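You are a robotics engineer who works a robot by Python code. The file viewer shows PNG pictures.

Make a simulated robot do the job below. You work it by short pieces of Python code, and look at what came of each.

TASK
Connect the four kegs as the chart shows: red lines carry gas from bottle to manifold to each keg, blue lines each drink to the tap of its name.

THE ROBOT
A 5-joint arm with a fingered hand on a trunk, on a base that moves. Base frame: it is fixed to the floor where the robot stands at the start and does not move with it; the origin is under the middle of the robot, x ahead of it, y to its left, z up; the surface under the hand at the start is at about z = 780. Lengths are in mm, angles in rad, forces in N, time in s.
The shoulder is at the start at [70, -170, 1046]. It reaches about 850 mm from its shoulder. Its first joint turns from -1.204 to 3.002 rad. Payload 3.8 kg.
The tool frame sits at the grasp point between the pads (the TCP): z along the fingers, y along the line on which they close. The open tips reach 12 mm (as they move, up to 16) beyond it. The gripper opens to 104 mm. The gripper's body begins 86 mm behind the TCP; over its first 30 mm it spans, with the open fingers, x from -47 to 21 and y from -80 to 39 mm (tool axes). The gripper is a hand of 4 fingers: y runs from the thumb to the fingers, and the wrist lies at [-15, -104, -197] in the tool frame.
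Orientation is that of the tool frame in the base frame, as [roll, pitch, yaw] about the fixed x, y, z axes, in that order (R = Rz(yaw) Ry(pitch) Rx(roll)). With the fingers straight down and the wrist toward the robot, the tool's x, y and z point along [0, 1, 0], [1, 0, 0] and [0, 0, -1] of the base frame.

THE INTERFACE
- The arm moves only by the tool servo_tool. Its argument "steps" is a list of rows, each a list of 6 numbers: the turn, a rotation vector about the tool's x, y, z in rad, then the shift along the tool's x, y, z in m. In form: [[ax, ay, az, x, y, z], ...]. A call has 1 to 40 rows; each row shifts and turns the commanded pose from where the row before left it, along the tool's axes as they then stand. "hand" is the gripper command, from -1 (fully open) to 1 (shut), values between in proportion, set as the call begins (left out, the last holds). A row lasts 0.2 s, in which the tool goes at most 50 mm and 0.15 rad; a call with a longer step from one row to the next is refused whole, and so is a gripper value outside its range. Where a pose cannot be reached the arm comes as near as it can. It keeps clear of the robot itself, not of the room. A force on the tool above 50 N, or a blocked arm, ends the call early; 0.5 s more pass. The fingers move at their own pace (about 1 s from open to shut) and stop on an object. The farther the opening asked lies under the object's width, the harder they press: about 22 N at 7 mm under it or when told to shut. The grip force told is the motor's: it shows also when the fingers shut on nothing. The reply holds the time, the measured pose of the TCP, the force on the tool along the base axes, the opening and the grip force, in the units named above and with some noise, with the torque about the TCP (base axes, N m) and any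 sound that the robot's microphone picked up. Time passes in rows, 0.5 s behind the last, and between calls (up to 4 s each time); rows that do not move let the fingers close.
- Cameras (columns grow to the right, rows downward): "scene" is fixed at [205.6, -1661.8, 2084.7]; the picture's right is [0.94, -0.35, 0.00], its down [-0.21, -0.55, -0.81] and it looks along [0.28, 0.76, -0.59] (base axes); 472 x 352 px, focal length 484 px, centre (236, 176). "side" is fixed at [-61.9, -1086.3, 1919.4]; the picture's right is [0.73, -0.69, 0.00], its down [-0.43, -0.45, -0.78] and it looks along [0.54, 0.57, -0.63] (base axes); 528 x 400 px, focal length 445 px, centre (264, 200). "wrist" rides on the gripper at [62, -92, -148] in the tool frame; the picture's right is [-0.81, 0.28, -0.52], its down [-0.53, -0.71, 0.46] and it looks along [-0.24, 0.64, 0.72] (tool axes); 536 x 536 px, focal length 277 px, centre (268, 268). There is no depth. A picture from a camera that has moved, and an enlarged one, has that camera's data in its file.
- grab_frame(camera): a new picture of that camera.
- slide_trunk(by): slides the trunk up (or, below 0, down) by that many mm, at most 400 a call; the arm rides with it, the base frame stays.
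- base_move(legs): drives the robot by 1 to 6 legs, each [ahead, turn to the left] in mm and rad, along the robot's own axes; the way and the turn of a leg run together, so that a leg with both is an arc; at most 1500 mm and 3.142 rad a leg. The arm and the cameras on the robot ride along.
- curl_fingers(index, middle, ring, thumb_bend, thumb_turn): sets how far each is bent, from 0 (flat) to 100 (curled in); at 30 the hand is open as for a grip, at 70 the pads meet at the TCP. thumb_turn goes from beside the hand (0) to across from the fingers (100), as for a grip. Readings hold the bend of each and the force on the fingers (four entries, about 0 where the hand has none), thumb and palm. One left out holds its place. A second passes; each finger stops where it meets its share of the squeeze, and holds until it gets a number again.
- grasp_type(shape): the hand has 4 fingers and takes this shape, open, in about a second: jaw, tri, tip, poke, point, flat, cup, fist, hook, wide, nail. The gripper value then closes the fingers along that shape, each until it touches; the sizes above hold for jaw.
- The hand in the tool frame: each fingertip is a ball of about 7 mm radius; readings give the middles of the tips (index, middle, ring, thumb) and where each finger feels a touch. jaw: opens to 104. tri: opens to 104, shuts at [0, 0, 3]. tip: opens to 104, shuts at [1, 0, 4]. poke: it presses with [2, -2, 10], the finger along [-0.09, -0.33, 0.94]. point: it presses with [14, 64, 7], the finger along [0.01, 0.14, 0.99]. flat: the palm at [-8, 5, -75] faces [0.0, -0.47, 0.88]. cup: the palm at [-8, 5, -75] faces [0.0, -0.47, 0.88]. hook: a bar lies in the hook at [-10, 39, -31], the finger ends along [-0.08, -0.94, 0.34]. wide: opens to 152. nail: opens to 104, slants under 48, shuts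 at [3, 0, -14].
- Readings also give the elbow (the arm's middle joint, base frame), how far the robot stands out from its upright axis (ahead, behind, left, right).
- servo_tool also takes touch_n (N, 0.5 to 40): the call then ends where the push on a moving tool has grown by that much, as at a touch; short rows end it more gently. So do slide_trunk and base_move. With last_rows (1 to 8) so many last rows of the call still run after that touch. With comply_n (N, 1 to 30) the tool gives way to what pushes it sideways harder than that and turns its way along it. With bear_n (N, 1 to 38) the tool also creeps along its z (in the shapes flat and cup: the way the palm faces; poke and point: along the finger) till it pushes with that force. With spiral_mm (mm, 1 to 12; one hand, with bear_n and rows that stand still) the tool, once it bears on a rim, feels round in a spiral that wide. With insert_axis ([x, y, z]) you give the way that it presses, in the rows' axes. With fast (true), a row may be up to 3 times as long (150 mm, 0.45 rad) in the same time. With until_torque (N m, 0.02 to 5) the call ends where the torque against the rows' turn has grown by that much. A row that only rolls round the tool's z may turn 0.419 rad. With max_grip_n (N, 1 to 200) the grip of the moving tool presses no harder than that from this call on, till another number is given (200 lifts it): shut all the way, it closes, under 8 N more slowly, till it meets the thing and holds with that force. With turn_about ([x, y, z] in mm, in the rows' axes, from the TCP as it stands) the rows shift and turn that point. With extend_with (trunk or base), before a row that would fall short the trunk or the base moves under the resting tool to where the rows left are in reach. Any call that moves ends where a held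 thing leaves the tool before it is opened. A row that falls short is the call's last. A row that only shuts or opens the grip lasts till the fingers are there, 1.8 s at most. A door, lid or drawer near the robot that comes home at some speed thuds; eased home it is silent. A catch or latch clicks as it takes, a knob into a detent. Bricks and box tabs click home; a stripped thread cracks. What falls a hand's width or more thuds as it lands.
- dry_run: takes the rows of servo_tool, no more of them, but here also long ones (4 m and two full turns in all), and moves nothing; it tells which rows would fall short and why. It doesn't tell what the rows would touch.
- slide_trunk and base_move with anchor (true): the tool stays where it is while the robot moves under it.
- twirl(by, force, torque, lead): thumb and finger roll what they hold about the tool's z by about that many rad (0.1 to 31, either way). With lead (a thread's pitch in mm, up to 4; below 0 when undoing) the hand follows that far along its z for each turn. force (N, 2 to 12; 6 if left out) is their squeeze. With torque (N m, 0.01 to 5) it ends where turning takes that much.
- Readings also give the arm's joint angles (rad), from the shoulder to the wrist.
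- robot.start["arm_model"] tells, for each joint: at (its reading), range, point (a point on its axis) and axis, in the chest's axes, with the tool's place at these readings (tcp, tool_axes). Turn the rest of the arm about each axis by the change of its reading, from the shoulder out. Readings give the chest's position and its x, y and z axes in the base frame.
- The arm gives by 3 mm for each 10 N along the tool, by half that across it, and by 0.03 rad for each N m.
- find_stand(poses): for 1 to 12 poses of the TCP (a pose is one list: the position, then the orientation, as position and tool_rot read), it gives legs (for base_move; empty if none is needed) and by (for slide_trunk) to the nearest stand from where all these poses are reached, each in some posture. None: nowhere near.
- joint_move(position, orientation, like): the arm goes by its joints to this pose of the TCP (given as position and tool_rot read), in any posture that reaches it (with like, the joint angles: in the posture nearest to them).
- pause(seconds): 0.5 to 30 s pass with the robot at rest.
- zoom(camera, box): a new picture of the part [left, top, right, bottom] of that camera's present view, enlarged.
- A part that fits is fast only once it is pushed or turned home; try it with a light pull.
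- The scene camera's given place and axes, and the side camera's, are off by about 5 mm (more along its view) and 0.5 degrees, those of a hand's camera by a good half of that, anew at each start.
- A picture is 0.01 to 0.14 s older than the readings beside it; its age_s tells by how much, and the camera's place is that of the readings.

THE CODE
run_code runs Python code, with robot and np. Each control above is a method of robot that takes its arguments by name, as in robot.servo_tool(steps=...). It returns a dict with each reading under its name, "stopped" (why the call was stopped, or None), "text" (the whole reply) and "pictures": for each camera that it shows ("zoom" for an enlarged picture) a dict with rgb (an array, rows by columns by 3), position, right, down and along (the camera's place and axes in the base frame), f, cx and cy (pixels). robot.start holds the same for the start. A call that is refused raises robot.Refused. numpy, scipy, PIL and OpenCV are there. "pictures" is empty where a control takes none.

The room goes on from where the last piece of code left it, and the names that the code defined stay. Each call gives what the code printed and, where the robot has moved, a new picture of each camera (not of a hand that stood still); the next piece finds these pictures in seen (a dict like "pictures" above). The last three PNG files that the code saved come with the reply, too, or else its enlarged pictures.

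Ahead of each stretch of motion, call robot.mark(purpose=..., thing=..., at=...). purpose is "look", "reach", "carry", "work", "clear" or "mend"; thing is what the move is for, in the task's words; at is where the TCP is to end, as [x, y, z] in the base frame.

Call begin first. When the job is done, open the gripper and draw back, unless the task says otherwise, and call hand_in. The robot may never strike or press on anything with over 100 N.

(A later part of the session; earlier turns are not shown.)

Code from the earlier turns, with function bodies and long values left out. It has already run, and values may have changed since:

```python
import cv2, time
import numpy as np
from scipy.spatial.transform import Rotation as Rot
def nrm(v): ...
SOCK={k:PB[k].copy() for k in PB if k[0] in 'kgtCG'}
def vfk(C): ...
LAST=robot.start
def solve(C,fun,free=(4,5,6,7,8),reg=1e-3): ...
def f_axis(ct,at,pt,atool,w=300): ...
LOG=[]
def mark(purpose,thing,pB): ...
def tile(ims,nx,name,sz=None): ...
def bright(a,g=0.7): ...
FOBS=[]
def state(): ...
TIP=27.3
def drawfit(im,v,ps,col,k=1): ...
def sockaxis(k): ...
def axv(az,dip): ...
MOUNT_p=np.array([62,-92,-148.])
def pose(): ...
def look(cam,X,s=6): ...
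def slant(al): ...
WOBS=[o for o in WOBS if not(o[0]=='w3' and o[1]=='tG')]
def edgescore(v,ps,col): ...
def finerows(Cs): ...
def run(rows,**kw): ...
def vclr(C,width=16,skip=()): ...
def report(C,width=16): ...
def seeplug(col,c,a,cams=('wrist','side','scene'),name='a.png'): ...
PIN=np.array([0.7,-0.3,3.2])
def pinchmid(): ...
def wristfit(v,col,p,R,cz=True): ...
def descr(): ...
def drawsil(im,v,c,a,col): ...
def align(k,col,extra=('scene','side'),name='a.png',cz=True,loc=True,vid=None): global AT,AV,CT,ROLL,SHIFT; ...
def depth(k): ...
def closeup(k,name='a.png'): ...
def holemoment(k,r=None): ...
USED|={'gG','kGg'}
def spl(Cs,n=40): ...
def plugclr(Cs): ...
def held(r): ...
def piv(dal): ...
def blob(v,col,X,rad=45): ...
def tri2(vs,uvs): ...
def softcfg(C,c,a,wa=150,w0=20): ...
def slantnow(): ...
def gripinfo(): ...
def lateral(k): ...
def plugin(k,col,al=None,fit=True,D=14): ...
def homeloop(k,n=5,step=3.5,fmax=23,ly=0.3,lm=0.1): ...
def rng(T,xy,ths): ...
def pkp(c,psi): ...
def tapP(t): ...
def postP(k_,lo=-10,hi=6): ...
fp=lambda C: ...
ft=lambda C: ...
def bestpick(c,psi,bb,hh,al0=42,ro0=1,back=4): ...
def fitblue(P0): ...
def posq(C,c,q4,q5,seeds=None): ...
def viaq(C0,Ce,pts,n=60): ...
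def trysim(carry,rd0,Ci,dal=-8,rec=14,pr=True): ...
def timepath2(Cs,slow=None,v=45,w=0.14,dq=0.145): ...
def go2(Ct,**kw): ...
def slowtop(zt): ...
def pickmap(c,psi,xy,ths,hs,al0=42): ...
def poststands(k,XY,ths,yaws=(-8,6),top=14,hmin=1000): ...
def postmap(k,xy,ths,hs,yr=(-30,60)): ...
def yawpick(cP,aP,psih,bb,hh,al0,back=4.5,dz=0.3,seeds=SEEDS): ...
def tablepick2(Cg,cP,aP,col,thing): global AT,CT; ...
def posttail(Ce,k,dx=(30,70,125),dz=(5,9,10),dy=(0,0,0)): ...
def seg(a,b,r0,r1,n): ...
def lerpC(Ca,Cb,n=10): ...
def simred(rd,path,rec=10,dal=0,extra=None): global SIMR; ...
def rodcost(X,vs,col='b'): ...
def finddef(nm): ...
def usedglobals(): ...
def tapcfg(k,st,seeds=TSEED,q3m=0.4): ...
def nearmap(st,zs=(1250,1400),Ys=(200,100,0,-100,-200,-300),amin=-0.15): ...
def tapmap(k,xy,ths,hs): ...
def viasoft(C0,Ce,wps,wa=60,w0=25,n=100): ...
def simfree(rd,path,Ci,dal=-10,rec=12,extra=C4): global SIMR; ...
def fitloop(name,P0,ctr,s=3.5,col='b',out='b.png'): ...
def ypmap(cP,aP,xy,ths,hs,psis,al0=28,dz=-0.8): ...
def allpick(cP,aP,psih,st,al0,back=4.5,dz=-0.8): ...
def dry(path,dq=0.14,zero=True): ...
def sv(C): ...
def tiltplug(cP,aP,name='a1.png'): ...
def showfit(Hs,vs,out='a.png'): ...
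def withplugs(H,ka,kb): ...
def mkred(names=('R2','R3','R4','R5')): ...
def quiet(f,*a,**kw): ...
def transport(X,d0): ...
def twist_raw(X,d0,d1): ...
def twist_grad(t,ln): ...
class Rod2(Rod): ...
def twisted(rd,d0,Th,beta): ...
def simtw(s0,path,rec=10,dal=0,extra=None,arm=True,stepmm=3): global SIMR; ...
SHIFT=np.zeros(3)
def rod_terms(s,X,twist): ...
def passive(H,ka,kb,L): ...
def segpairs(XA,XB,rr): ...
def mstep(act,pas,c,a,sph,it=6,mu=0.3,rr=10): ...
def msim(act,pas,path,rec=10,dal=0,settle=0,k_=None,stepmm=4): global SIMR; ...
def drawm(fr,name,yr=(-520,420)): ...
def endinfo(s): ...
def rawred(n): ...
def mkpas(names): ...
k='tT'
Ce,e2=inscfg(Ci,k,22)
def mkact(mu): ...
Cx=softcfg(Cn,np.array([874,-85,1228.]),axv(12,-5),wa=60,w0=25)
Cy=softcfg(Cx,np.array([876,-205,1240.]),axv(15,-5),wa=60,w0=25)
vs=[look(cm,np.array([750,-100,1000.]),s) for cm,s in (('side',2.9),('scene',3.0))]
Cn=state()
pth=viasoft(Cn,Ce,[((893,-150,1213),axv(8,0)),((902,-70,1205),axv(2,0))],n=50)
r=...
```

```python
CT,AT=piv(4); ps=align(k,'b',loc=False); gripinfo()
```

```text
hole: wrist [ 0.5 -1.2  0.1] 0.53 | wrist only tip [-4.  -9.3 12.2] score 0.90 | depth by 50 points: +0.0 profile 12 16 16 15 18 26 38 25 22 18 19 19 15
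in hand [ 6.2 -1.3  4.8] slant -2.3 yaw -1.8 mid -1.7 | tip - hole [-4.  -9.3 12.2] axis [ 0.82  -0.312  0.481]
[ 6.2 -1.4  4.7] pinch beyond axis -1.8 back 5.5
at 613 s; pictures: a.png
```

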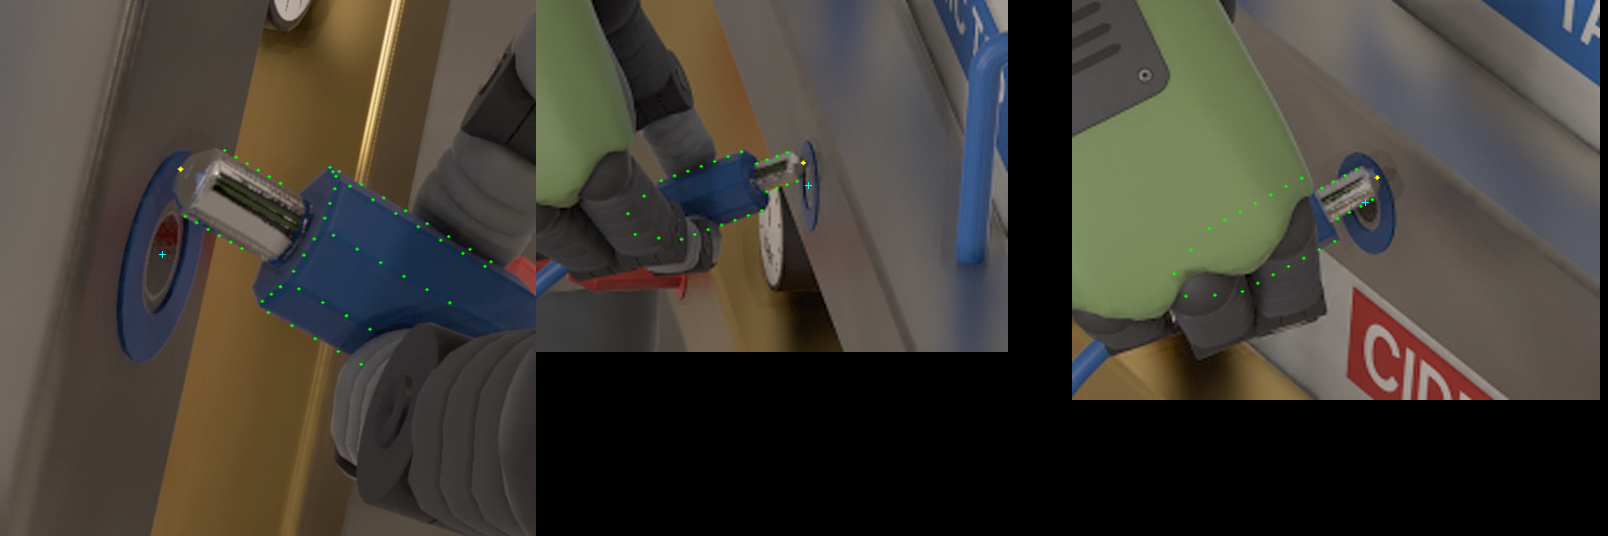

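```python
def quickfit(col):
    global CT,AT,QV
    p,R=pose(); p=p+SHIFT; v=look('wrist',p+R@(CT+AT*9),5); v['position']=v['position']+SHIFT
    los=nrm(CT-MOUNT_p); CT=CT+los*(pinchmid()+0.3-CT[1])/los[1]
    (ps,x,sd,cost),c0_,a0_=wristfit(v,col,p,R,True); CT=R.T@(ps[0]-p); AT=R.T@ps[1]; QV=(v,ps); sc=edgescore(v,ps,col)
    print(descr(),'score %.2f'%sc,'tip - hole',(ps[0]+TIP*ps[1]-SOCK[k]).round(1),'axis',ps[1].round(3)); return sc
def levgen(k,seq):
    """seq: (gap, slant of the plug in the hand, slant for which the hand is held)"""
    Cn=state(); pf,Rf=[x[0] for x in vfk(Cn)[:2]]; p,R=pose(); off=(p+SHIFT+R@(CT+TIP*AT))-(pf+Rf@(CT+TIP*AT)); a=sockaxis(k); S=SOCK[k]-off; s0=slantnow(); out=[Cn]
    for g,s_,A_ in seq:
        ct,at=piv(s_-s0); out.append(solve(out[-1],f_axis(S-a*g,a,ct+TIP*at,piv(A_-s0)[1]))[0])
    return np.array(out)
CT,AT=piv(-6); sc=quickfit('b'); s0=slantnow(); A0=float(np.clip(s0+24,15,30)); s1=s0-4
Ce_=levgen(k,[(2.5,s1,A0)])[-1]; pth=lerpC(state(),Ce_,5); pth[1:4]=[solve(C,(lambda C0:(lambda p,R:np.r_[10*(p-C0[0]+sockaxis(k)*1.5),100*Rot.from_matrix(R@C0[1].T).as_rotvec()]))([x[0] for x in vfk(C)[:2]]))[0] for C in pth[1:4]]
cl=vclr(pth,12); print(report(pth,12)); QS=[]
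if sc>0.75 and cl['cam'].min()>8 and cl['hand'].min()>8:
    mark('mend','the plug that tipped in the pinch, into the TONIC tap',vfk(Ce_)[0][0])
    r=run(finerows(pth),touch_n=None) if False else run(finerows(pth)); CT,AT=piv(s1-s0); sc=quickfit('b'); QS.append(QV)
    if sc>0.75 and lateral(k)<5:
        s0=slantnow(); s1=s0-1.5; f=np.linspace(0,1,8)[1:]
        seq=[(1.5,s1,A0),(0,s1,A0),(-1.5,s1,A0),(-2.5,s1,A0)]+[(-2.7-1.8*x**2,s1+(33-s1)*x,A0+(32-A0)*x) for x in f]+[(-5.8,33,32)]
        r=run(finerows(levgen(k,seq)),touch_n=7)
        if not r['stopped']: CT,AT=piv(30-s0)
        sc=quickfit('b'); QS.append(QV); print('depth %.1f'%depth(k),holemoment(k))
ims=[]
for v,ps in QS or [QV]:
    im=bright(v['rgb']); drawfit(im,v,ps,'b'); ims.append(im)
tile(ims,len(ims),'a1.png'); closeup(k)
```

```text
in hand [ 5.  -1.2  5. ] slant -7.9 yaw -1.3 score 0.91 tip - hole [ -6.5 -10.2  13.2] axis [ 0.76  -0.358  0.543]
fing 15@2 hand 45@3 arm 120@4 body 390@0 self 216@0 cam 90@0 hose 72@0 jlim 0.10
t 619.1 stop None | p [ 929.1  -11.4 1195.2] F [-0.3 -0.4 -0.4] T [-0.03, 0.04, 0.03] w 9.7 gf 10.0 | base [ 74.  -48.6] 42.0 h 1395.3 q [ 1.513  0.597  0.14  -1.445  1.906] | model err [ 1.1 -1.   0.1] [-0.     0.002  0.   ]
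    {'touch': [[1.0, 7.4, 2.9], None, None, [0.7, -8.9, 2.1]], "joints allow a turn about the tool's z of": [0.0, 0.0]}
in hand [ 4.8 -1.3  1.7] slant -26.7 yaw -1.7 score 0.91 tip - hole [-9.4 -5.9  7.8] axis [ 0.727 -0.414  0.548]
at 621 s; pictures: scene, wrist, side, a1.png, a.png
```

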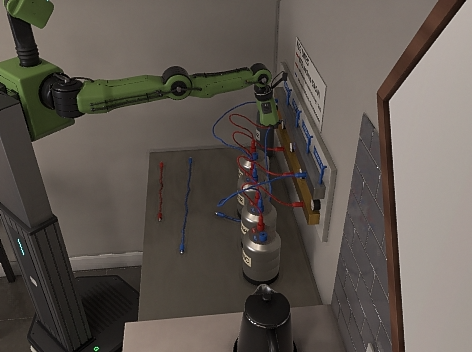

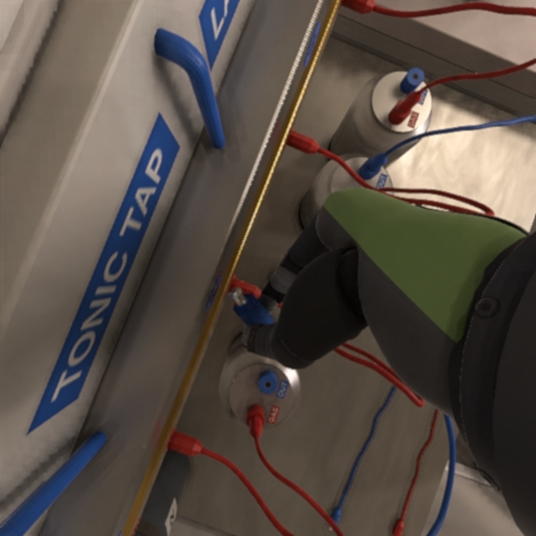

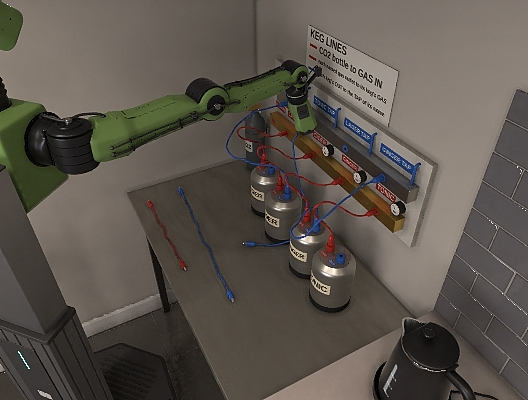

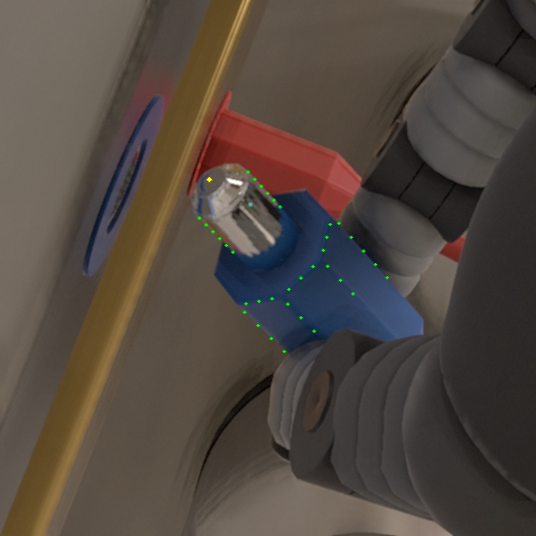

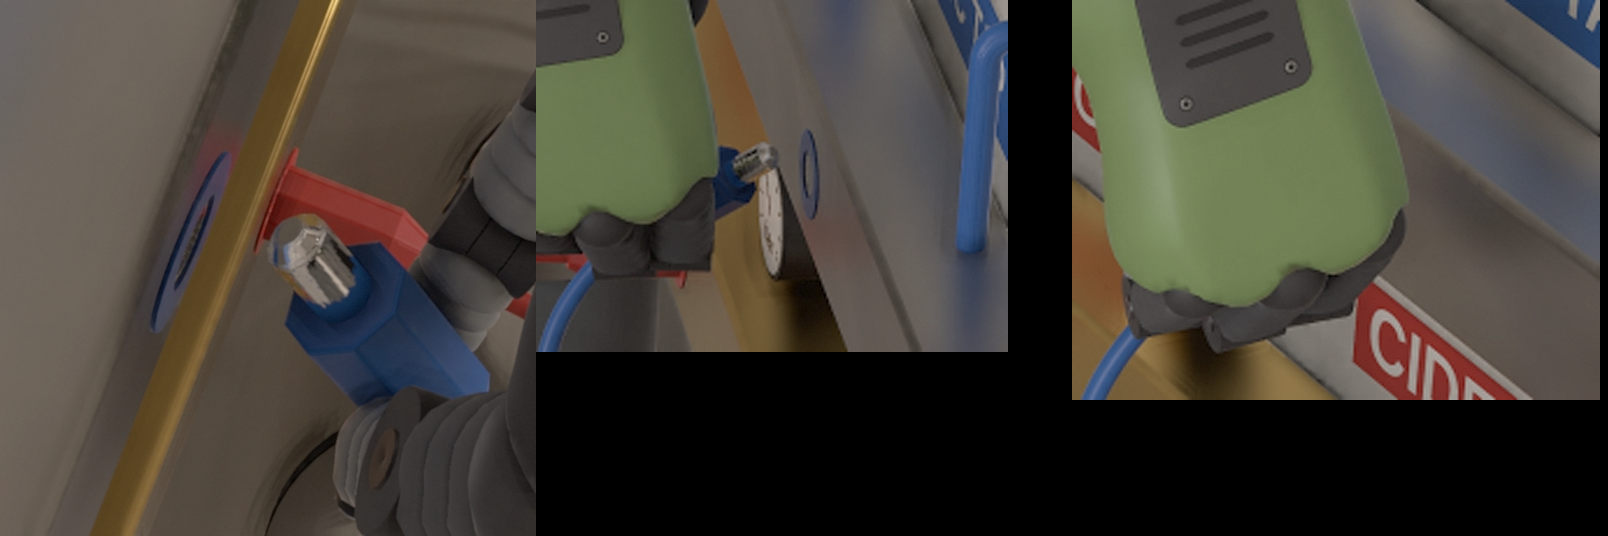

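```python
prev=None
for i,r_ in enumerate(LOG):
    g=r_['grip_force'] if 'grip_force' in r_ else None
    if g is None: print(list(r_.keys())); break
    if prev is not None and ((g>7 and abs(g-prev)>3)):
        ft=r_['fingertips']; print(i,'t %.0f'%r_['time'] if 'time' in r_ else '','gf %.1f -> %.1f'%(prev,g),'|F| %.1f'%np.linalg.norm(r_['ft_force']),'w',r_['grip_width'],ft[0],ft[3],[x for x in r_.get('touch',[]) if x])
    prev=g
print(LAST['text'])
```

```text
['stopped', 'time_s', 'position', 'tool_rot', 'ft_force', 'ft_torque', 'grip_width', 'gripper_force', 'shape', 'bend', 'finger forces', 'fingertips', 'joint angles', 'elbow', 'trunk travel left (down, up)', 'robot x, y, heading', 'stands out', 'chest position', 'chest axes']
time_s: 619.1
position: [896.2, -245.3, 1195.2]
tool_rot: [-2.455, -0.215, -0.454]
ft_force: [-0.4, -0.3, -0.4]
ft_torque: [-0.03, 0.04, 0.03]
grip_width: 9.7
gripper_force: 10.0
shape: tip
bend: [69.0, 100.0, 100.0, 64.0, 100.0]
finger forces: [9.4, 0.0, 0.0, 0.0, 9.1, 0.0]
fingertips: [[0.5, 8.6, 3.8], [-8.3, -2.1, -58.6], [-26.9, -4.4, -66.1], [0.5, -13.4, 2.1]]
touch: [[1.0, 7.4, 2.9], -, -, [0.7, -8.9, 2.1]]
joint angles: [1.513, 0.597, 0.0, 0.14, 0.0, -1.445, 1.906]
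elbow: [539.5, -220.3, 1410.6]
joints allow a turn about the tool's z of: [0.0, 0.0]
trunk travel left (down, up): [-848.0, 92.0]
robot x, y, heading: [62.3, -63.3, 0.48]
stands out: [682.0, 272.0, 309.0, 604.0]
chest position: [59.3, -65.7, 1395.3]
chest axes: [[0.8879, 0.4601, 0.0], [-0.4601, 0.8879, 0.0002], [0.0001, -0.0002, 1.0]]
at 621 s; pictures: none, as the robot has not moved
```

```python
prev=None
for i,r_ in enumerate(LOG):
    g=r_['gripper_force']
    if prev is not None and ((g>7 and abs(g-prev)>3)):
        ft=r_['fingertips']; print(i,'t %.0f'%r_['time_s'],'gf %.1f -> %.1f'%(prev,g),'|F| %.1f'%np.linalg.norm(r_['ft_force']),'w',r_['grip_width'],ft[0],ft[3],[x for x in r_.get('touch',[]) if x],r_['finger forces'][0])
    prev=g
```

```text
5 t 17 gf 0.1 -> 9.8 |F| 1.2 w 11.2 [1.2, 12.2, 4.0] [0.0, -12.7, 2.7] [[0.9, 7.4, 3.9], [0.2, -8.2, 3.2]] 9.5
10 t 51 gf 10.0 -> 16.5 |F| 2.5 w 10.8 [1.1, 10.8, 3.7] [2.0, -11.0, 1.6] [[1.1, 6.7, 2.9], [1.1, -9.4, 2.1]] 9.2
11 t 56 gf 16.5 -> 9.5 |F| 0.9 w 10.9 [1.1, 10.8, 3.7] [2.0, -11.0, 1.6] [[1.6, 7.2, 2.6], [1.0, -8.8, 2.5]] 8.2
13 t 61 gf 9.7 -> 21.7 |F| 8.4 w 8.1 [1.2, 9.5, 3.3] [-0.9, -9.9, 1.9] [[1.3, 6.9, 2.6], [-1.5, -8.2, 2.1]] 20.8
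20 t 78 gf 0.1 -> 22.1 |F| 0.9 w 11.6 [1.1, 12.9, 3.2] [0.3, -10.2, 2.3] [[2.6, 8.8, 2.9], [1.9, -5.5, 0.6]] 17.5
27 t 99 gf 0.1 -> 22.3 |F| 0.5 w 13.7 [0.9, 13.0, 3.7] [-0.1, -12.4, 2.1] [[0.7, 9.9, 3.6], [-0.3, -7.1, 3.1]] 19.0
33 t 107 gf 0.1 -> 22.7 |F| 0.1 w 10.8 [0.8, 12.5, 4.0] [0.2, -13.0, 2.6] [[1.5, 7.8, 4.1], [-0.2, -7.8, 3.3]] 18.2
42 t 135 gf 0.0 -> 14.6 |F| 2.9 w 11.7 [1.2, 9.9, 3.9] [-1.7, -14.6, 1.9] [[0.1, 5.9, 3.7], [-1.9, -10.0, 3.1]] 10.0
43 t 139 gf 14.6 -> 9.7 |F| 1.0 w 11.7 [1.2, 9.9, 3.9] [0.7, -15.4, 3.1] [[0.7, 6.5, 4.0], [-0.7, -9.5, 2.4]] 8.4
50 t 158 gf 0.0 -> 22.4 |F| 4.2 w 8.3 [1.4, 5.1, 2.7] [-0.8, -10.3, 2.1] [[-3.2, 6.3, 10.4], [-1.9, -6.6, 1.6]] 16.7
60 t 180 gf 0.0 -> 7.9 |F| 1.2 w 13.0 [0.8, 11.2, 3.7] [-1.0, -14.7, 3.2] [[1.0, 7.0, 4.8], [0.5, -9.6, 1.8]] 5.8
64 t 201 gf 0.2 -> 11.6 |F| 12.8 w 10.5 [0.9, 13.4, 5.1] [1.4, -17.4, 5.0] [[-4.3, 13.6, 10.6], [-1.6, -15.2, 9.1]] 11.6
71 t 222 gf 10.0 -> 21.9 |F| 2.8 w 7.5 [0.2, 10.4, 3.8] [-0.3, -10.0, 3.2] [[0.6, 8.3, 3.5], [0.1, -7.3, 3.3]] 16.5
78 t 243 gf 0.0 -> 22.7 |F| 0.4 w 15.8 [0.6, 12.4, 3.0] [1.1, -13.0, 1.6] [[0.0, 7.6, 3.9], [1.7, -7.4, 2.5]] 14.1
94 t 298 gf 0.0 -> 15.0 |F| 3.5 w 9.5 [1.5, 12.9, 5.3] [1.1, -14.5, 3.5] [[0.6, 6.7, 5.3], [-2.0, -14.0, 8.8]] 2.1
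95 t 299 gf 15.0 -> 9.2 |F| 0.8 w 13.5 [1.2, 12.4, 4.0] [1.0, -14.1, 2.7] [[0.9, 6.8, 3.1], [0.9, -9.9, 2.7]] 9.1
101 t 315 gf 9.5 -> 22.3 |F| 5.2 w 11.8 [0.1, 11.1, 3.6] [0.4, -12.8, 1.9] [[0.9, 8.2, 4.5], [0.1, -8.0, 2.1]] 18.7
109 t 335 gf 0.0 -> 10.9 |F| 1.5 w 11.3 [1.9, 8.7, 3.2] [-0.3, -13.7, 1.6] [[1.2, 6.3, 1.2], [1.1, -9.1, 1.1]] 18.2
111 t 338 gf 0.1 -> 22.2 |F| 0.7 w 12.0 [1.6, 11.7, 4.6] [0.0, -11.5, 2.0] [[1.9, 7.8, 2.3], [0.7, -6.9, 0.9]] 19.3
120 t 361 gf 0.0 -> 22.4 |F| 3.0 w 8.9 [0.7, 11.5, 3.8] [0.7, -13.1, 2.8] [[-0.3, 8.4, 4.9], [-0.5, -8.4, 2.1]] 22.8
121 t 362 gf 22.4 -> 9.8 |F| 0.9 w 11.2 [0.8, 12.3, 3.8] [0.7, -13.1, 2.8] [[0.9, 8.3, 4.1], [0.2, -7.9, 2.7]] 9.4
124 t 372 gf 9.9 -> 19.1 |F| 4.0 w 11.0 [1.8, 11.6, 3.8] [0.6, -13.5, 3.8] [[1.6, 8.1, 3.8], [-0.5, -8.0, 2.6]] 13.9
131 t 391 gf 0.1 -> 22.2 |F| 1.0 w 10.2 [0.7, 11.5, 3.9] [-0.1, -12.2, 2.2] [[1.6, 8.0, 3.9], [-0.8, -6.3, 2.6]] 20.3
145 t 415 gf 0.0 -> 22.0 |F| 2.1 w 10.6 [-0.4, 14.5, 4.3] [0.0, -9.7, 2.8] [[0.4, 11.2, 4.1], [0.4, -4.6, 3.1]] 20.5
155 t 433 gf 0.1 -> 10.3 |F| 0.6 w 9.6 [0.7, 11.8, 4.6] [-0.3, -13.7, 3.2] [[1.1, 6.9, 3.4], [0.7, -9.2, 3.0]] 8.4
158 t 446 gf 9.9 -> 21.7 |F| 4.0 w 11.8 [0.7, 11.8, 4.6] [1.0, -12.8, 2.0] [[0.1, 8.6, 3.1], [0.6, -7.2, 1.9]] 21.2
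164 t 459 gf 0.1 -> 10.7 |F| 1.0 w 10.2 [1.6, 9.9, 3.8] [-0.2, -14.6, 2.5] [[0.3, 6.0, 4.3], [1.3, -9.7, 3.9]] 9.4
170 t 481 gf 9.9 -> 17.6 |F| 2.9 w 6.8 [4.0, 10.5, 5.0] [0.0, -13.8, 2.6] [[4.3, 5.7, 5.1], [0.7, -8.9, 2.6]] 13.3
171 t 483 gf 17.6 -> 22.0 |F| 11.8 w 3.3 [1.1, 10.2, 4.6] [-5.1, -10.7, 2.4] [[1.1, 7.9, 5.2], [-4.5, -7.2, 2.3]] 23.7
179 t 508 gf 0.1 -> 10.1 |F| 1.1 w 10.9 [5.1, 11.4, 4.3] [-0.7, -14.4, 2.7] [[2.9, 6.9, 3.7], [0.2, -8.6, 3.0]] 11.6
182 t 523 gf 9.5 -> 21.7 |F| 2.7 w 10.3 [1.6, 11.8, 3.7] [-0.5, -12.5, 1.7] [[2.6, 6.3, 3.6], [0.8, -7.7, 2.2]] 19.8
190 t 543 gf 0.0 -> 10.3 |F| 0.7 w 7.1 [0.3, 6.2, 3.8] [-1.0, -14.2, 3.5] [[2.4, 3.0, 1.8], [0.8, -9.1, 1.0]] 9.5
193 t 547 gf 0.1 -> 21.8 |F| 1.5 w 11.0 [0.7, 11.1, 3.8] [0.9, -14.2, 3.7] [[1.0, 6.6, 3.8], [1.1, -9.2, 2.2]] 15.9
207 t 588 gf 0.0 -> 10.1 |F| 0.9 w 11.8 [2.1, 9.9, 4.1] [-0.1, -15.4, 1.7] [[0.7, 5.9, 3.7], [0.5, -9.8, 1.4]] 9.2
at 621 s; pictures: none, as the robot has not moved
```

```python
print(WOBS); print(FOBS)
p,R=pose(); vz=[look('wrist',p+R@(PIN+12*slant(-35)),5),look('scene',p+[15,0,0],12),look('side',p+[15,0,-15],9)]
tile([bright(v['rgb']) for v in vz],3,'a.png')
```

```text
64(1378.817494600432), 2.5), ('side', 'B1R', {'position': array([  -61.9, -1086.3,  1919.4]), 'right': array([ 0.7273, -0.6863,  0.    ]), 'down': array([-0.4292, -0.4549, -0.7803]), 'along': array([ 0.5355,  0.5675, -0.6254]), 'f': 2670.0, 'cx': 1056.0, 'cy': 1200.0, 'age_s': 0.097}, np.float64(889.9439443535189), np.float64(2215.325286415712), 2.5), ('scene', 'B2L', {'position': array([  205.6, -1661.8,  2084.7]), 'right': array([ 0.9365, -0.3508,  0.    ]), 'down': array([-0.2054, -0.5482, -0.8107]), 'along': array([ 0.2844,  0.7592, -0.5854]), 'f': 2901.6000000000004, 'cx': 636.0, 'cy': 636.0, 'age_s':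 0.115}, np.float64(362.57027027027027), np.float64(544.1198198198198), 2.5), ('side', 'B2L', {'position': array([  -61.9, -1086.3,  1919.4]), 'right': array([ 0.7273, -0.6863,  0.    ]), 'down': array([-0.4292, -0.4549, -0.7803]), 'along': array([ 0.5355,  0.5675, -0.6254]), 'f': 2670.0, 'cx': 1056.0, 'cy': 1200.0, 'age_s': 0.097}, np.float64(558.8146853146853), np.float64(1148.3006993006993), 2.5), ('scene', 'B2R', {'position': array([  205.6, -1661.8,  2084.7]), 'right': array([ 0.9365, -0.3508,  0.    ]), 'down': array([-0.2054, -0.5482, -0.8107]), 'along': array([ 0.2844,  0.7592, -0.5854]), 'f': 2901.6000000000004, 'cx': 636.0, 'cy': 636.0, 'age_s': 0.115}, np.float64(312.83475479744135), np.float64(1065.913646055437), 2.5), ('side', 'B2R', {'position': array([  -61.9, -1086.3,  1919.4]), 'right': array([ 0.7273, -0.6863,  0.    ]), 'down': array([-0.4292, -0.4549, -0.7803]), 'along': array([ 0.5355,  0.5675, -0.6254]), 'f': 2670.0, 'cx': 1056.0, 'cy': 1200.0, 'age_s': 0.097}, np.float64(853.6010165184244), np.float64(1769.7484116899618), 2.5), ('scene', 'B3L', {'position': array([  205.6, -1661.8,  2084.7]), 'right': array([ 0.9365, -0.3508,  0.    ]), 'down': array([-0.2054, -0.5482, -0.8107]), 'along': array([ 0.2844,  0.7592, -0.5854]), 'f': 2901.6000000000004, 'cx': 636.0, 'cy': 636.0, 'age_s': 0.115}, np.float64(401.9516129032258), np.float64(773.5451612903225), 2.5), ('side', 'B3L', {'position': array([  -61.9, -1086.3,  1919.4]), 'right': array([ 0.7273, -0.6863,  0.    ]), 'down': array([-0.4292, -0.4549, -0.7803]), 'along': array([ 0.5355,  0.5675, -0.6254]), 'f': 2670.0, 'cx': 1056.0, 'cy': 1200.0, 'age_s': 0.097}, np.float64(755.1521035598705), np.float64(1399.2184466019417), 2.5), ('scene', 'B3R', {'position': array([  205.6, -1661.8,  2084.7]), 'right':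 array([ 0.9365, -0.3508,  0.    ]), 'down': array([-0.2054, -0.5482, -0.8107]), 'along': array([ 0.2844,  0.7592, -0.5854]), 'f': 2901.6000000000004, 'cx': 636.0, 'cy': 636.0, 'age_s': 0.115}, np.float64(502.62708333333336), np.float64(1428.9055555555556), 2.5), ('side', 'B3R', {'position': array([  -61.9, -1086.3,  1919.4]), 'right': array([ 0.7273, -0.6863,  0.    ]), 'down': array([-0.4292, -0.4549, -0.7803]), 'along': array([ 0.5355,  0.5675, -0.6254]), 'f': 2670.0, 'cx': 1056.0, 'cy': 1200.0, 'age_s': 0.097}, np.float64(1313.906852248394), np.float64(2132.359528907923), 2.5), ('scene', 'R2L', {'position': array([  205.6, -1661.8,  2084.7]), 'right': array([ 0.9365, -0.3508,  0.    ]), 'down': array([-0.2054, -0.5482, -0.8107]), 'along': array([ 0.2844,  0.7592, -0.5854]), 'f': 2901.6000000000004, 'cx': 636.0, 'cy': 636.0, 'age_s': 0.115}, np.float64(459.9982269503546), np.float64(519.8528368794326), 2.5), ('side', 'R2L', {'position': array([  -61.9, -1086.3,  1919.4]), 'right': array([ 0.7273, -0.6863,  0.    ]), 'down': array([-0.4292, -0.4549, -0.7803]), 'along': array([ 0.5355,  0.5675, -0.6254]), 'f': 2670.0, 'cx': 1056.0, 'cy': 1200.0, 'age_s': 0.097}, np.float64(651.7270011947431), np.float64(1095.5824372759857), 2.5), ('scene', 'R2R', {'position': array([  205.6, -1661.8,  2084.7]), 'right': array([ 0.9365, -0.3508,  0.    ]), 'down': array([-0.2054, -0.5482, -0.8107]), 'along': array([ 0.2844,  0.7592, -0.5854]), 'f': 2901.6000000000004, 'cx': 636.0, 'cy': 636.0, 'age_s': 0.115}, np.float64(488.12295081967216), np.float64(809.1929955290611), 2.5), ('scene', 'B4L', {'position': array([  205.6, -1661.8,  2084.7]), 'right': array([ 0.9365, -0.3508,  0.    ]), 'down': array([-0.2054, -0.5482, -0.8107]), 'along': array([ 0.2844,  0.7592, -0.5854]), 'f': 2901.6000000000004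, 'cx': 636.0, 'cy': 636.0, 'age_s': 0.115}, np.float64(519.1254295532646), np.float64(596.6529209621993), 2.5), ('side', 'B4L', {'position': array([  -61.9, -1086.3,  1919.4]), 'right': array([ 0.7273, -0.6863,  0.    ]), 'down': array([-0.4292, -0.4549, -0.7803]), 'along': array([ 0.5355,  0.5675, -0.6254]), 'f': 2670.0, 'cx': 1056.0, 'cy': 1200.0, 'age_s': 0.097}, np.float64(767.5816554809843), np.float64(1166.4261744966443), 2.5), ('scene', 'B4R', {'position': array([  205.6, -1661.8,  2084.7]), 'right': array([ 0.9365, -0.3508,  0.    ]), 'down': array([-0.2054, -0.5482, -0.8107]), 'along': array([ 0.2844,  0.7592, -0.5854]), 'f': 2901.6000000000004, 'cx': 636.0, 'cy': 636.0, 'age_s': 0.115}, np.float64(540.0324927255092), np.float64(1149.284675072745), 2.5), ('side', 'B4R', {'position': array([  -61.9, -1086.3,  1919.4]), 'right': array([ 0.7273, -0.6863,  0.    ]), 'down': array([-0.4292, -0.4549, -0.7803]), 'along': array([ 0.5355,  0.5675, -0.6254]), 'f': 2670.0, 'cx': 1056.0, 'cy': 1200.0, 'age_s': 0.097}, np.float64(1159.4921780986763), np.float64(1788.7839951865224), 2.5), ('scene', 'R3L', {'position': array([  205.6, -1661.8,  2084.7]), 'right': array([ 0.9365, -0.3508,  0.    ]), 'down': array([-0.2054, -0.5482, -0.8107]), 'along': array([ 0.2844,  0.7592, -0.5854]), 'f': 2901.6000000000004, 'cx': 636.0, 'cy': 636.0, 'age_s': 0.115}, np.float64(602.7014170040486), np.float64(949.9240890688259), 2.5), ('scene', 'R3R', {'position': array([  205.6, -1661.8,  2084.7]), 'right': array([ 0.9365, -0.3508,  0.    ]), 'down': array([-0.2054, -0.5482, -0.8107]), 'along': array([ 0.2844,  0.7592, -0.5854]), 'f': 2901.6000000000004, 'cx': 636.0, 'cy': 636.0, 'age_s': 0.115}, np.float64(667.1763085399449), np.float64(1393.4559228650137), 2.5), ('side', 'R3R', {'position':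 array([  -61.9, -1086.3,  1919.4]), 'right': array([ 0.7273, -0.6863,  0.    ]), 'down': array([-0.4292, -0.4549, -0.7803]), 'along': array([ 0.5355,  0.5675, -0.6254]), 'f': 2670.0, 'cx': 1056.0, 'cy': 1200.0, 'age_s': 0.097}, np.float64(1459.3067525544202), np.float64(2026.6634828964905), 2.5), ('scene', 'R4L', {'position': array([  205.6, -1661.8,  2084.7]), 'right': array([ 0.9365, -0.3508,  0.    ]), 'down': array([-0.2054, -0.5482, -0.8107]), 'along': array([ 0.2844,  0.7592, -0.5854]), 'f': 2901.6000000000004, 'cx': 636.0, 'cy': 636.0, 'age_s': 0.115}, np.float64(880.0242718446602), np.float64(801.0533980582525), 2.5), ('scene', 'R4R', {'position': array([  205.6, -1661.8,  2084.7]), 'right': array([ 0.9365, -0.3508,  0.    ]), 'down': array([-0.2054, -0.5482, -0.8107]), 'along': array([ 0.2844,  0.7592, -0.5854]), 'f': 2901.6000000000004, 'cx': 636.0, 'cy': 636.0, 'age_s': 0.115}, np.float64(978.1392733564014), np.float64(1195.6626297577855), 2.5), ('side', 'R4R', {'position': array([  -61.9, -1086.3,  1919.4]), 'right': array([ 0.7273, -0.6863,  0.    ]), 'down': array([-0.4292, -0.4549, -0.7803]), 'along': array([ 0.5355,  0.5675, -0.6254]), 'f': 2670.0, 'cx': 1056.0, 'cy': 1200.0, 'age_s': 0.097}, np.float64(1631.181647940075), np.float64(1695.7240948813983), 2.5), ('scene', 'R5L', {'position': array([  205.6, -1661.8,  2084.7]), 'right': array([ 0.9365, -0.3508,  0.    ]), 'down': array([-0.2054, -0.5482, -0.8107]), 'along': array([ 0.2844,  0.7592, -0.5854]), 'f': 2901.6000000000004, 'cx': 636.0, 'cy': 636.0, 'age_s': 0.115}, np.float64(864.3641765704584), np.float64(583.5543293718166), 2.5), ('scene', 'R5R', {'position': array([  205.6, -1661.8,  2084.7]), 'right': array([ 0.9365, -0.3508,  0.    ]), 'down': array([-0.2054, -0.5482, -0.8107]), 'along': array([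 0.2844,  0.7592, -0.5854]), 'f': 2901.6000000000004, 'cx': 636.0, 'cy': 636.0, 'age_s': 0.115}, np.float64(957.8278894472362), np.float64(894.6821608040201), 2.5)]
at 626 s; pictures: a.png
```

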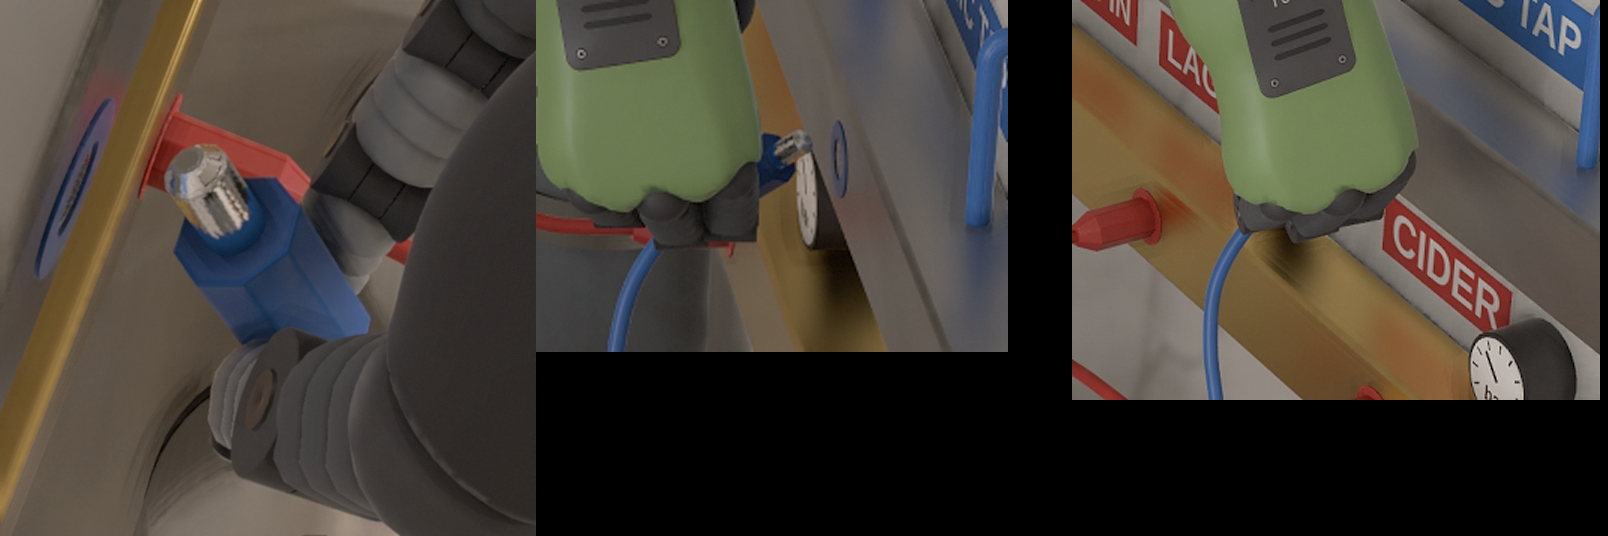

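```python
import time, inspect
p,R=pose(); print(p,R.round(3),state())
print({k_:v for k_,v in LOG[-1].items()})
X=p+np.array([10,0,0])
va=look('wrist',p+R@np.array([5,0,0]),3); vb=look('scene',X,6); vc=look('side',X,6)
tile([bright(va['rgb']),bright(vb['rgb']),bright(vc['rgb'])],3,'a.png')
vw=look('wrist',p,1.0); vs=look('side',X,1); vsc=look('scene',X,1)
tile([bright(vw['rgb']),bright(vs['rgb']),bright(vsc['rgb'])],3,'b.png')
```

```text
[ 928.81301195  -10.57329606 1195.29671371] [[ 0.957 -0.02   0.288]
 [-0.193 -0.785  0.589]
 [ 0.214 -0.619 -0.755]] [  74.68790372  -48.45563679    0.73303643 1395.56895117    1.513         0.597         0.14         -1.445         1.906     ]
{'stopped': None, 'time_s': 619.1, 'position': [896.2, -245.3, 1195.2], 'tool_rot': [-2.455, -0.215, -0.454], 'ft_force': [-0.4, -0.3, -0.4], 'ft_torque': [-0.03, 0.04, 0.03], 'grip_width': 9.7, 'gripper_force': 10.0, 'shape': 'tip', 'bend': [69.0, 100.0, 100.0, 64.0, 100.0], 'finger forces': [9.4, 0.0, 0.0, 0.0, 9.1, 0.0], 'fingertips': [[0.5, 8.6, 3.8], [-8.3, -2.1, -58.6], [-26.9, -4.4, -66.1], [0.5, -13.4, 2.1]], 'touch': [[1.0, 7.4, 2.9], None, None, [0.7, -8.9, 2.1]], 'joint angles': [1.513, 0.597, 0.0, 0.14, 0.0, -1.445, 1.906], 'elbow': [539.5, -220.3, 1410.6], "joints allow a turn about the tool's z of": [0.0, 0.0], 'trunk travel left (down, up)': [-848.0, 92.0], 'robot x, y, heading': [62.3, -63.3, 0.48], 'stands out': [682.0, 272.0, 309.0, 604.0], 'chest position': [59.3, -65.7, 1395.3], 'chest axes': [[0.8879, 0.4601, 0.0], [-0.4601, 0.8879, 0.0002], [0.0001, -0.0002, 1.0]]}
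at 631 s; pictures: a.png, b.png
```

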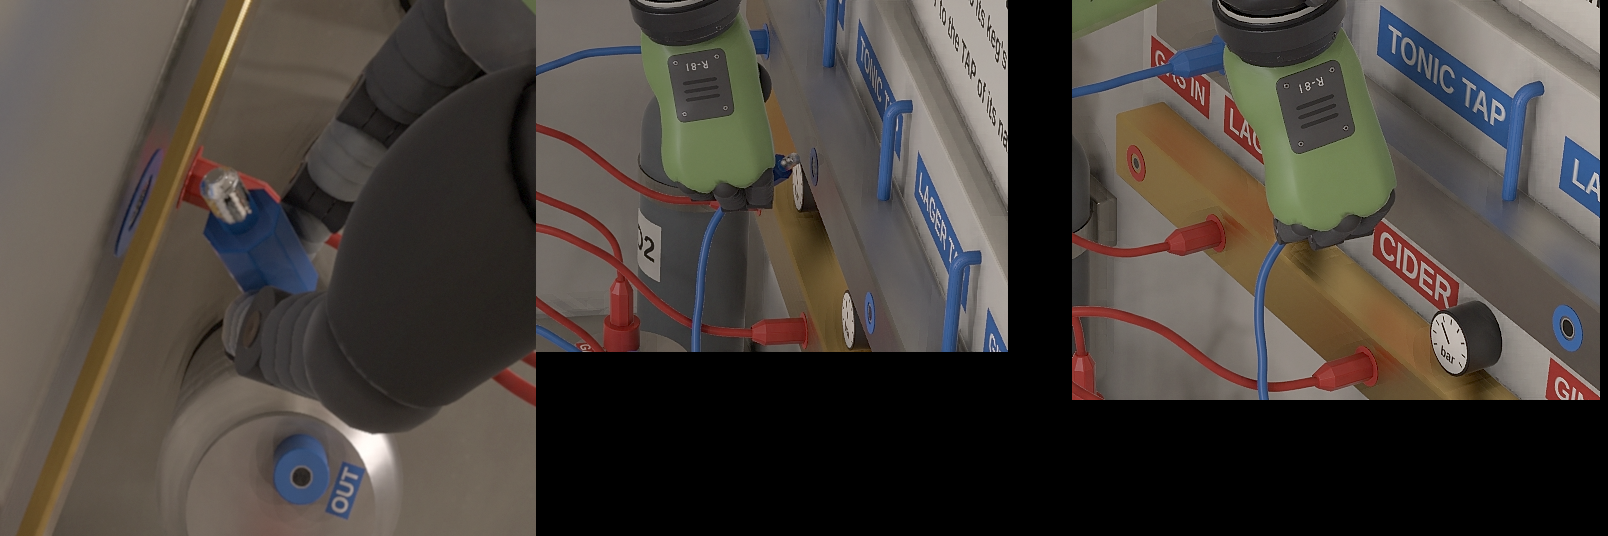

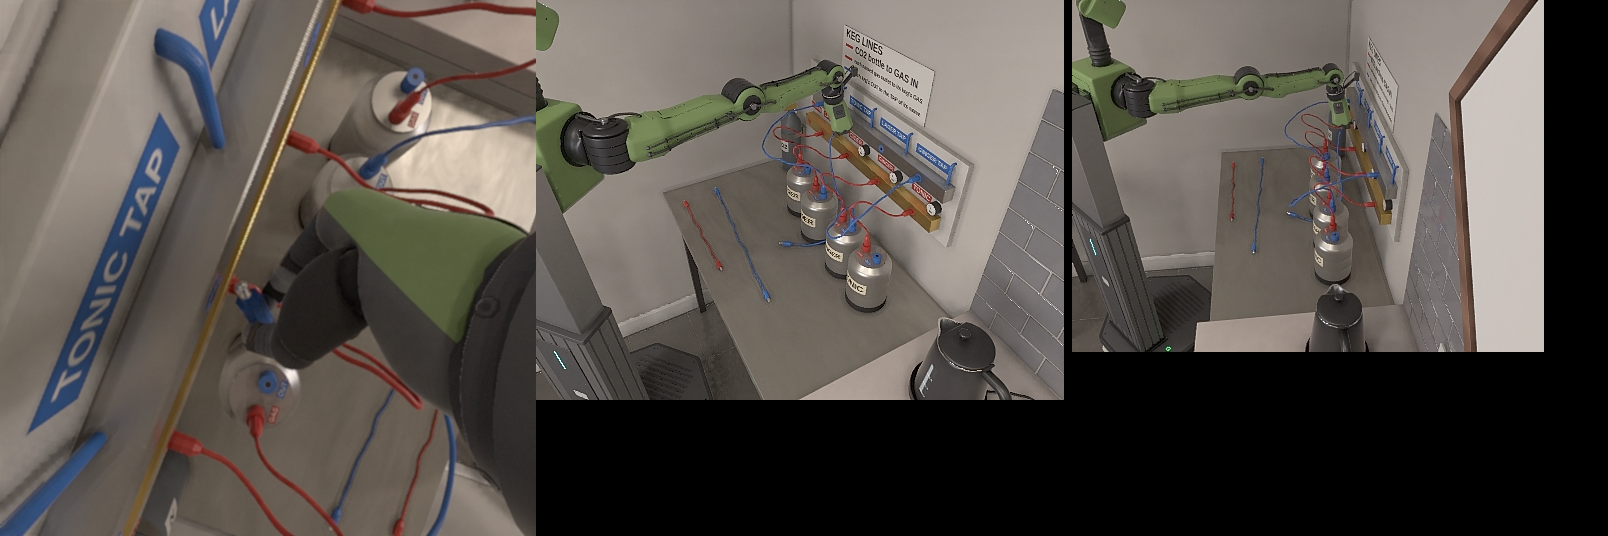

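```python
k='tT'
CT0,AT0=CT.copy(),AT.copy()
res=[]
p,R=pose(); p=p+SHIFT
v=look('wrist',p+R@np.array([6,-1,-4]),5); v['position']=v['position']+SHIFT
vs=[look(cm,p+np.array([12,0,8]),14) for cm in ('scene','side')]
for s0 in (-35,-42,-50):
    CT,AT=CT0.copy(),AT0.copy(); CT,AT=piv(s0-slantnow())
    (ps,x,sd,cost),c0_,a0_=wristfit(v,'b',p,R,True)
    res.append((edgescore(v,ps,'b'),ps)); c_=R.T@(ps[0]-p); a_=R.T@ps[1]
    print(s0,res[-1][0],c_.round(1),a_.round(3),np.degrees(np.arctan2(a_[2],a_[0])),(ps[0]+TIP*ps[1]-SOCK[k]).round(1),ps[1].round(3))
ps=max(res,key=lambda o:o[0])[1]; CT=R.T@(ps[0]-p); AT=R.T@ps[1]
im=bright(v['rgb']); drawfit(im,v,ps,'b'); ims=[im]
for v_ in vs:
    im=bright(v_['rgb']); drawsil(im,v_,ps[0],ps[1],'b'); ims.append(im)
tile(ims,3,'a.png')
```

```text
-35 0.9307981103742473 [ 8.8 -1.1 -5. ] [ 0.785 -0.009 -0.619] -38.24610071769682 [-11.7 -13.4  16.1] [ 0.574 -0.51   0.641]
-42 0.91894903146143 [ 8.8 -1.1 -5.3] [ 0.791 -0.012 -0.612] -37.73942580246684 [-11.6 -13.4  16.2] [ 0.581 -0.504  0.639]
-50 0.9202495693001457 [ 8.9 -1.2 -5.2] [ 0.782 -0.01  -0.623] -38.542656005461026 [-11.7 -13.5  16.4] [ 0.57  -0.51   0.644]
at 636 s; pictures: a.png
```

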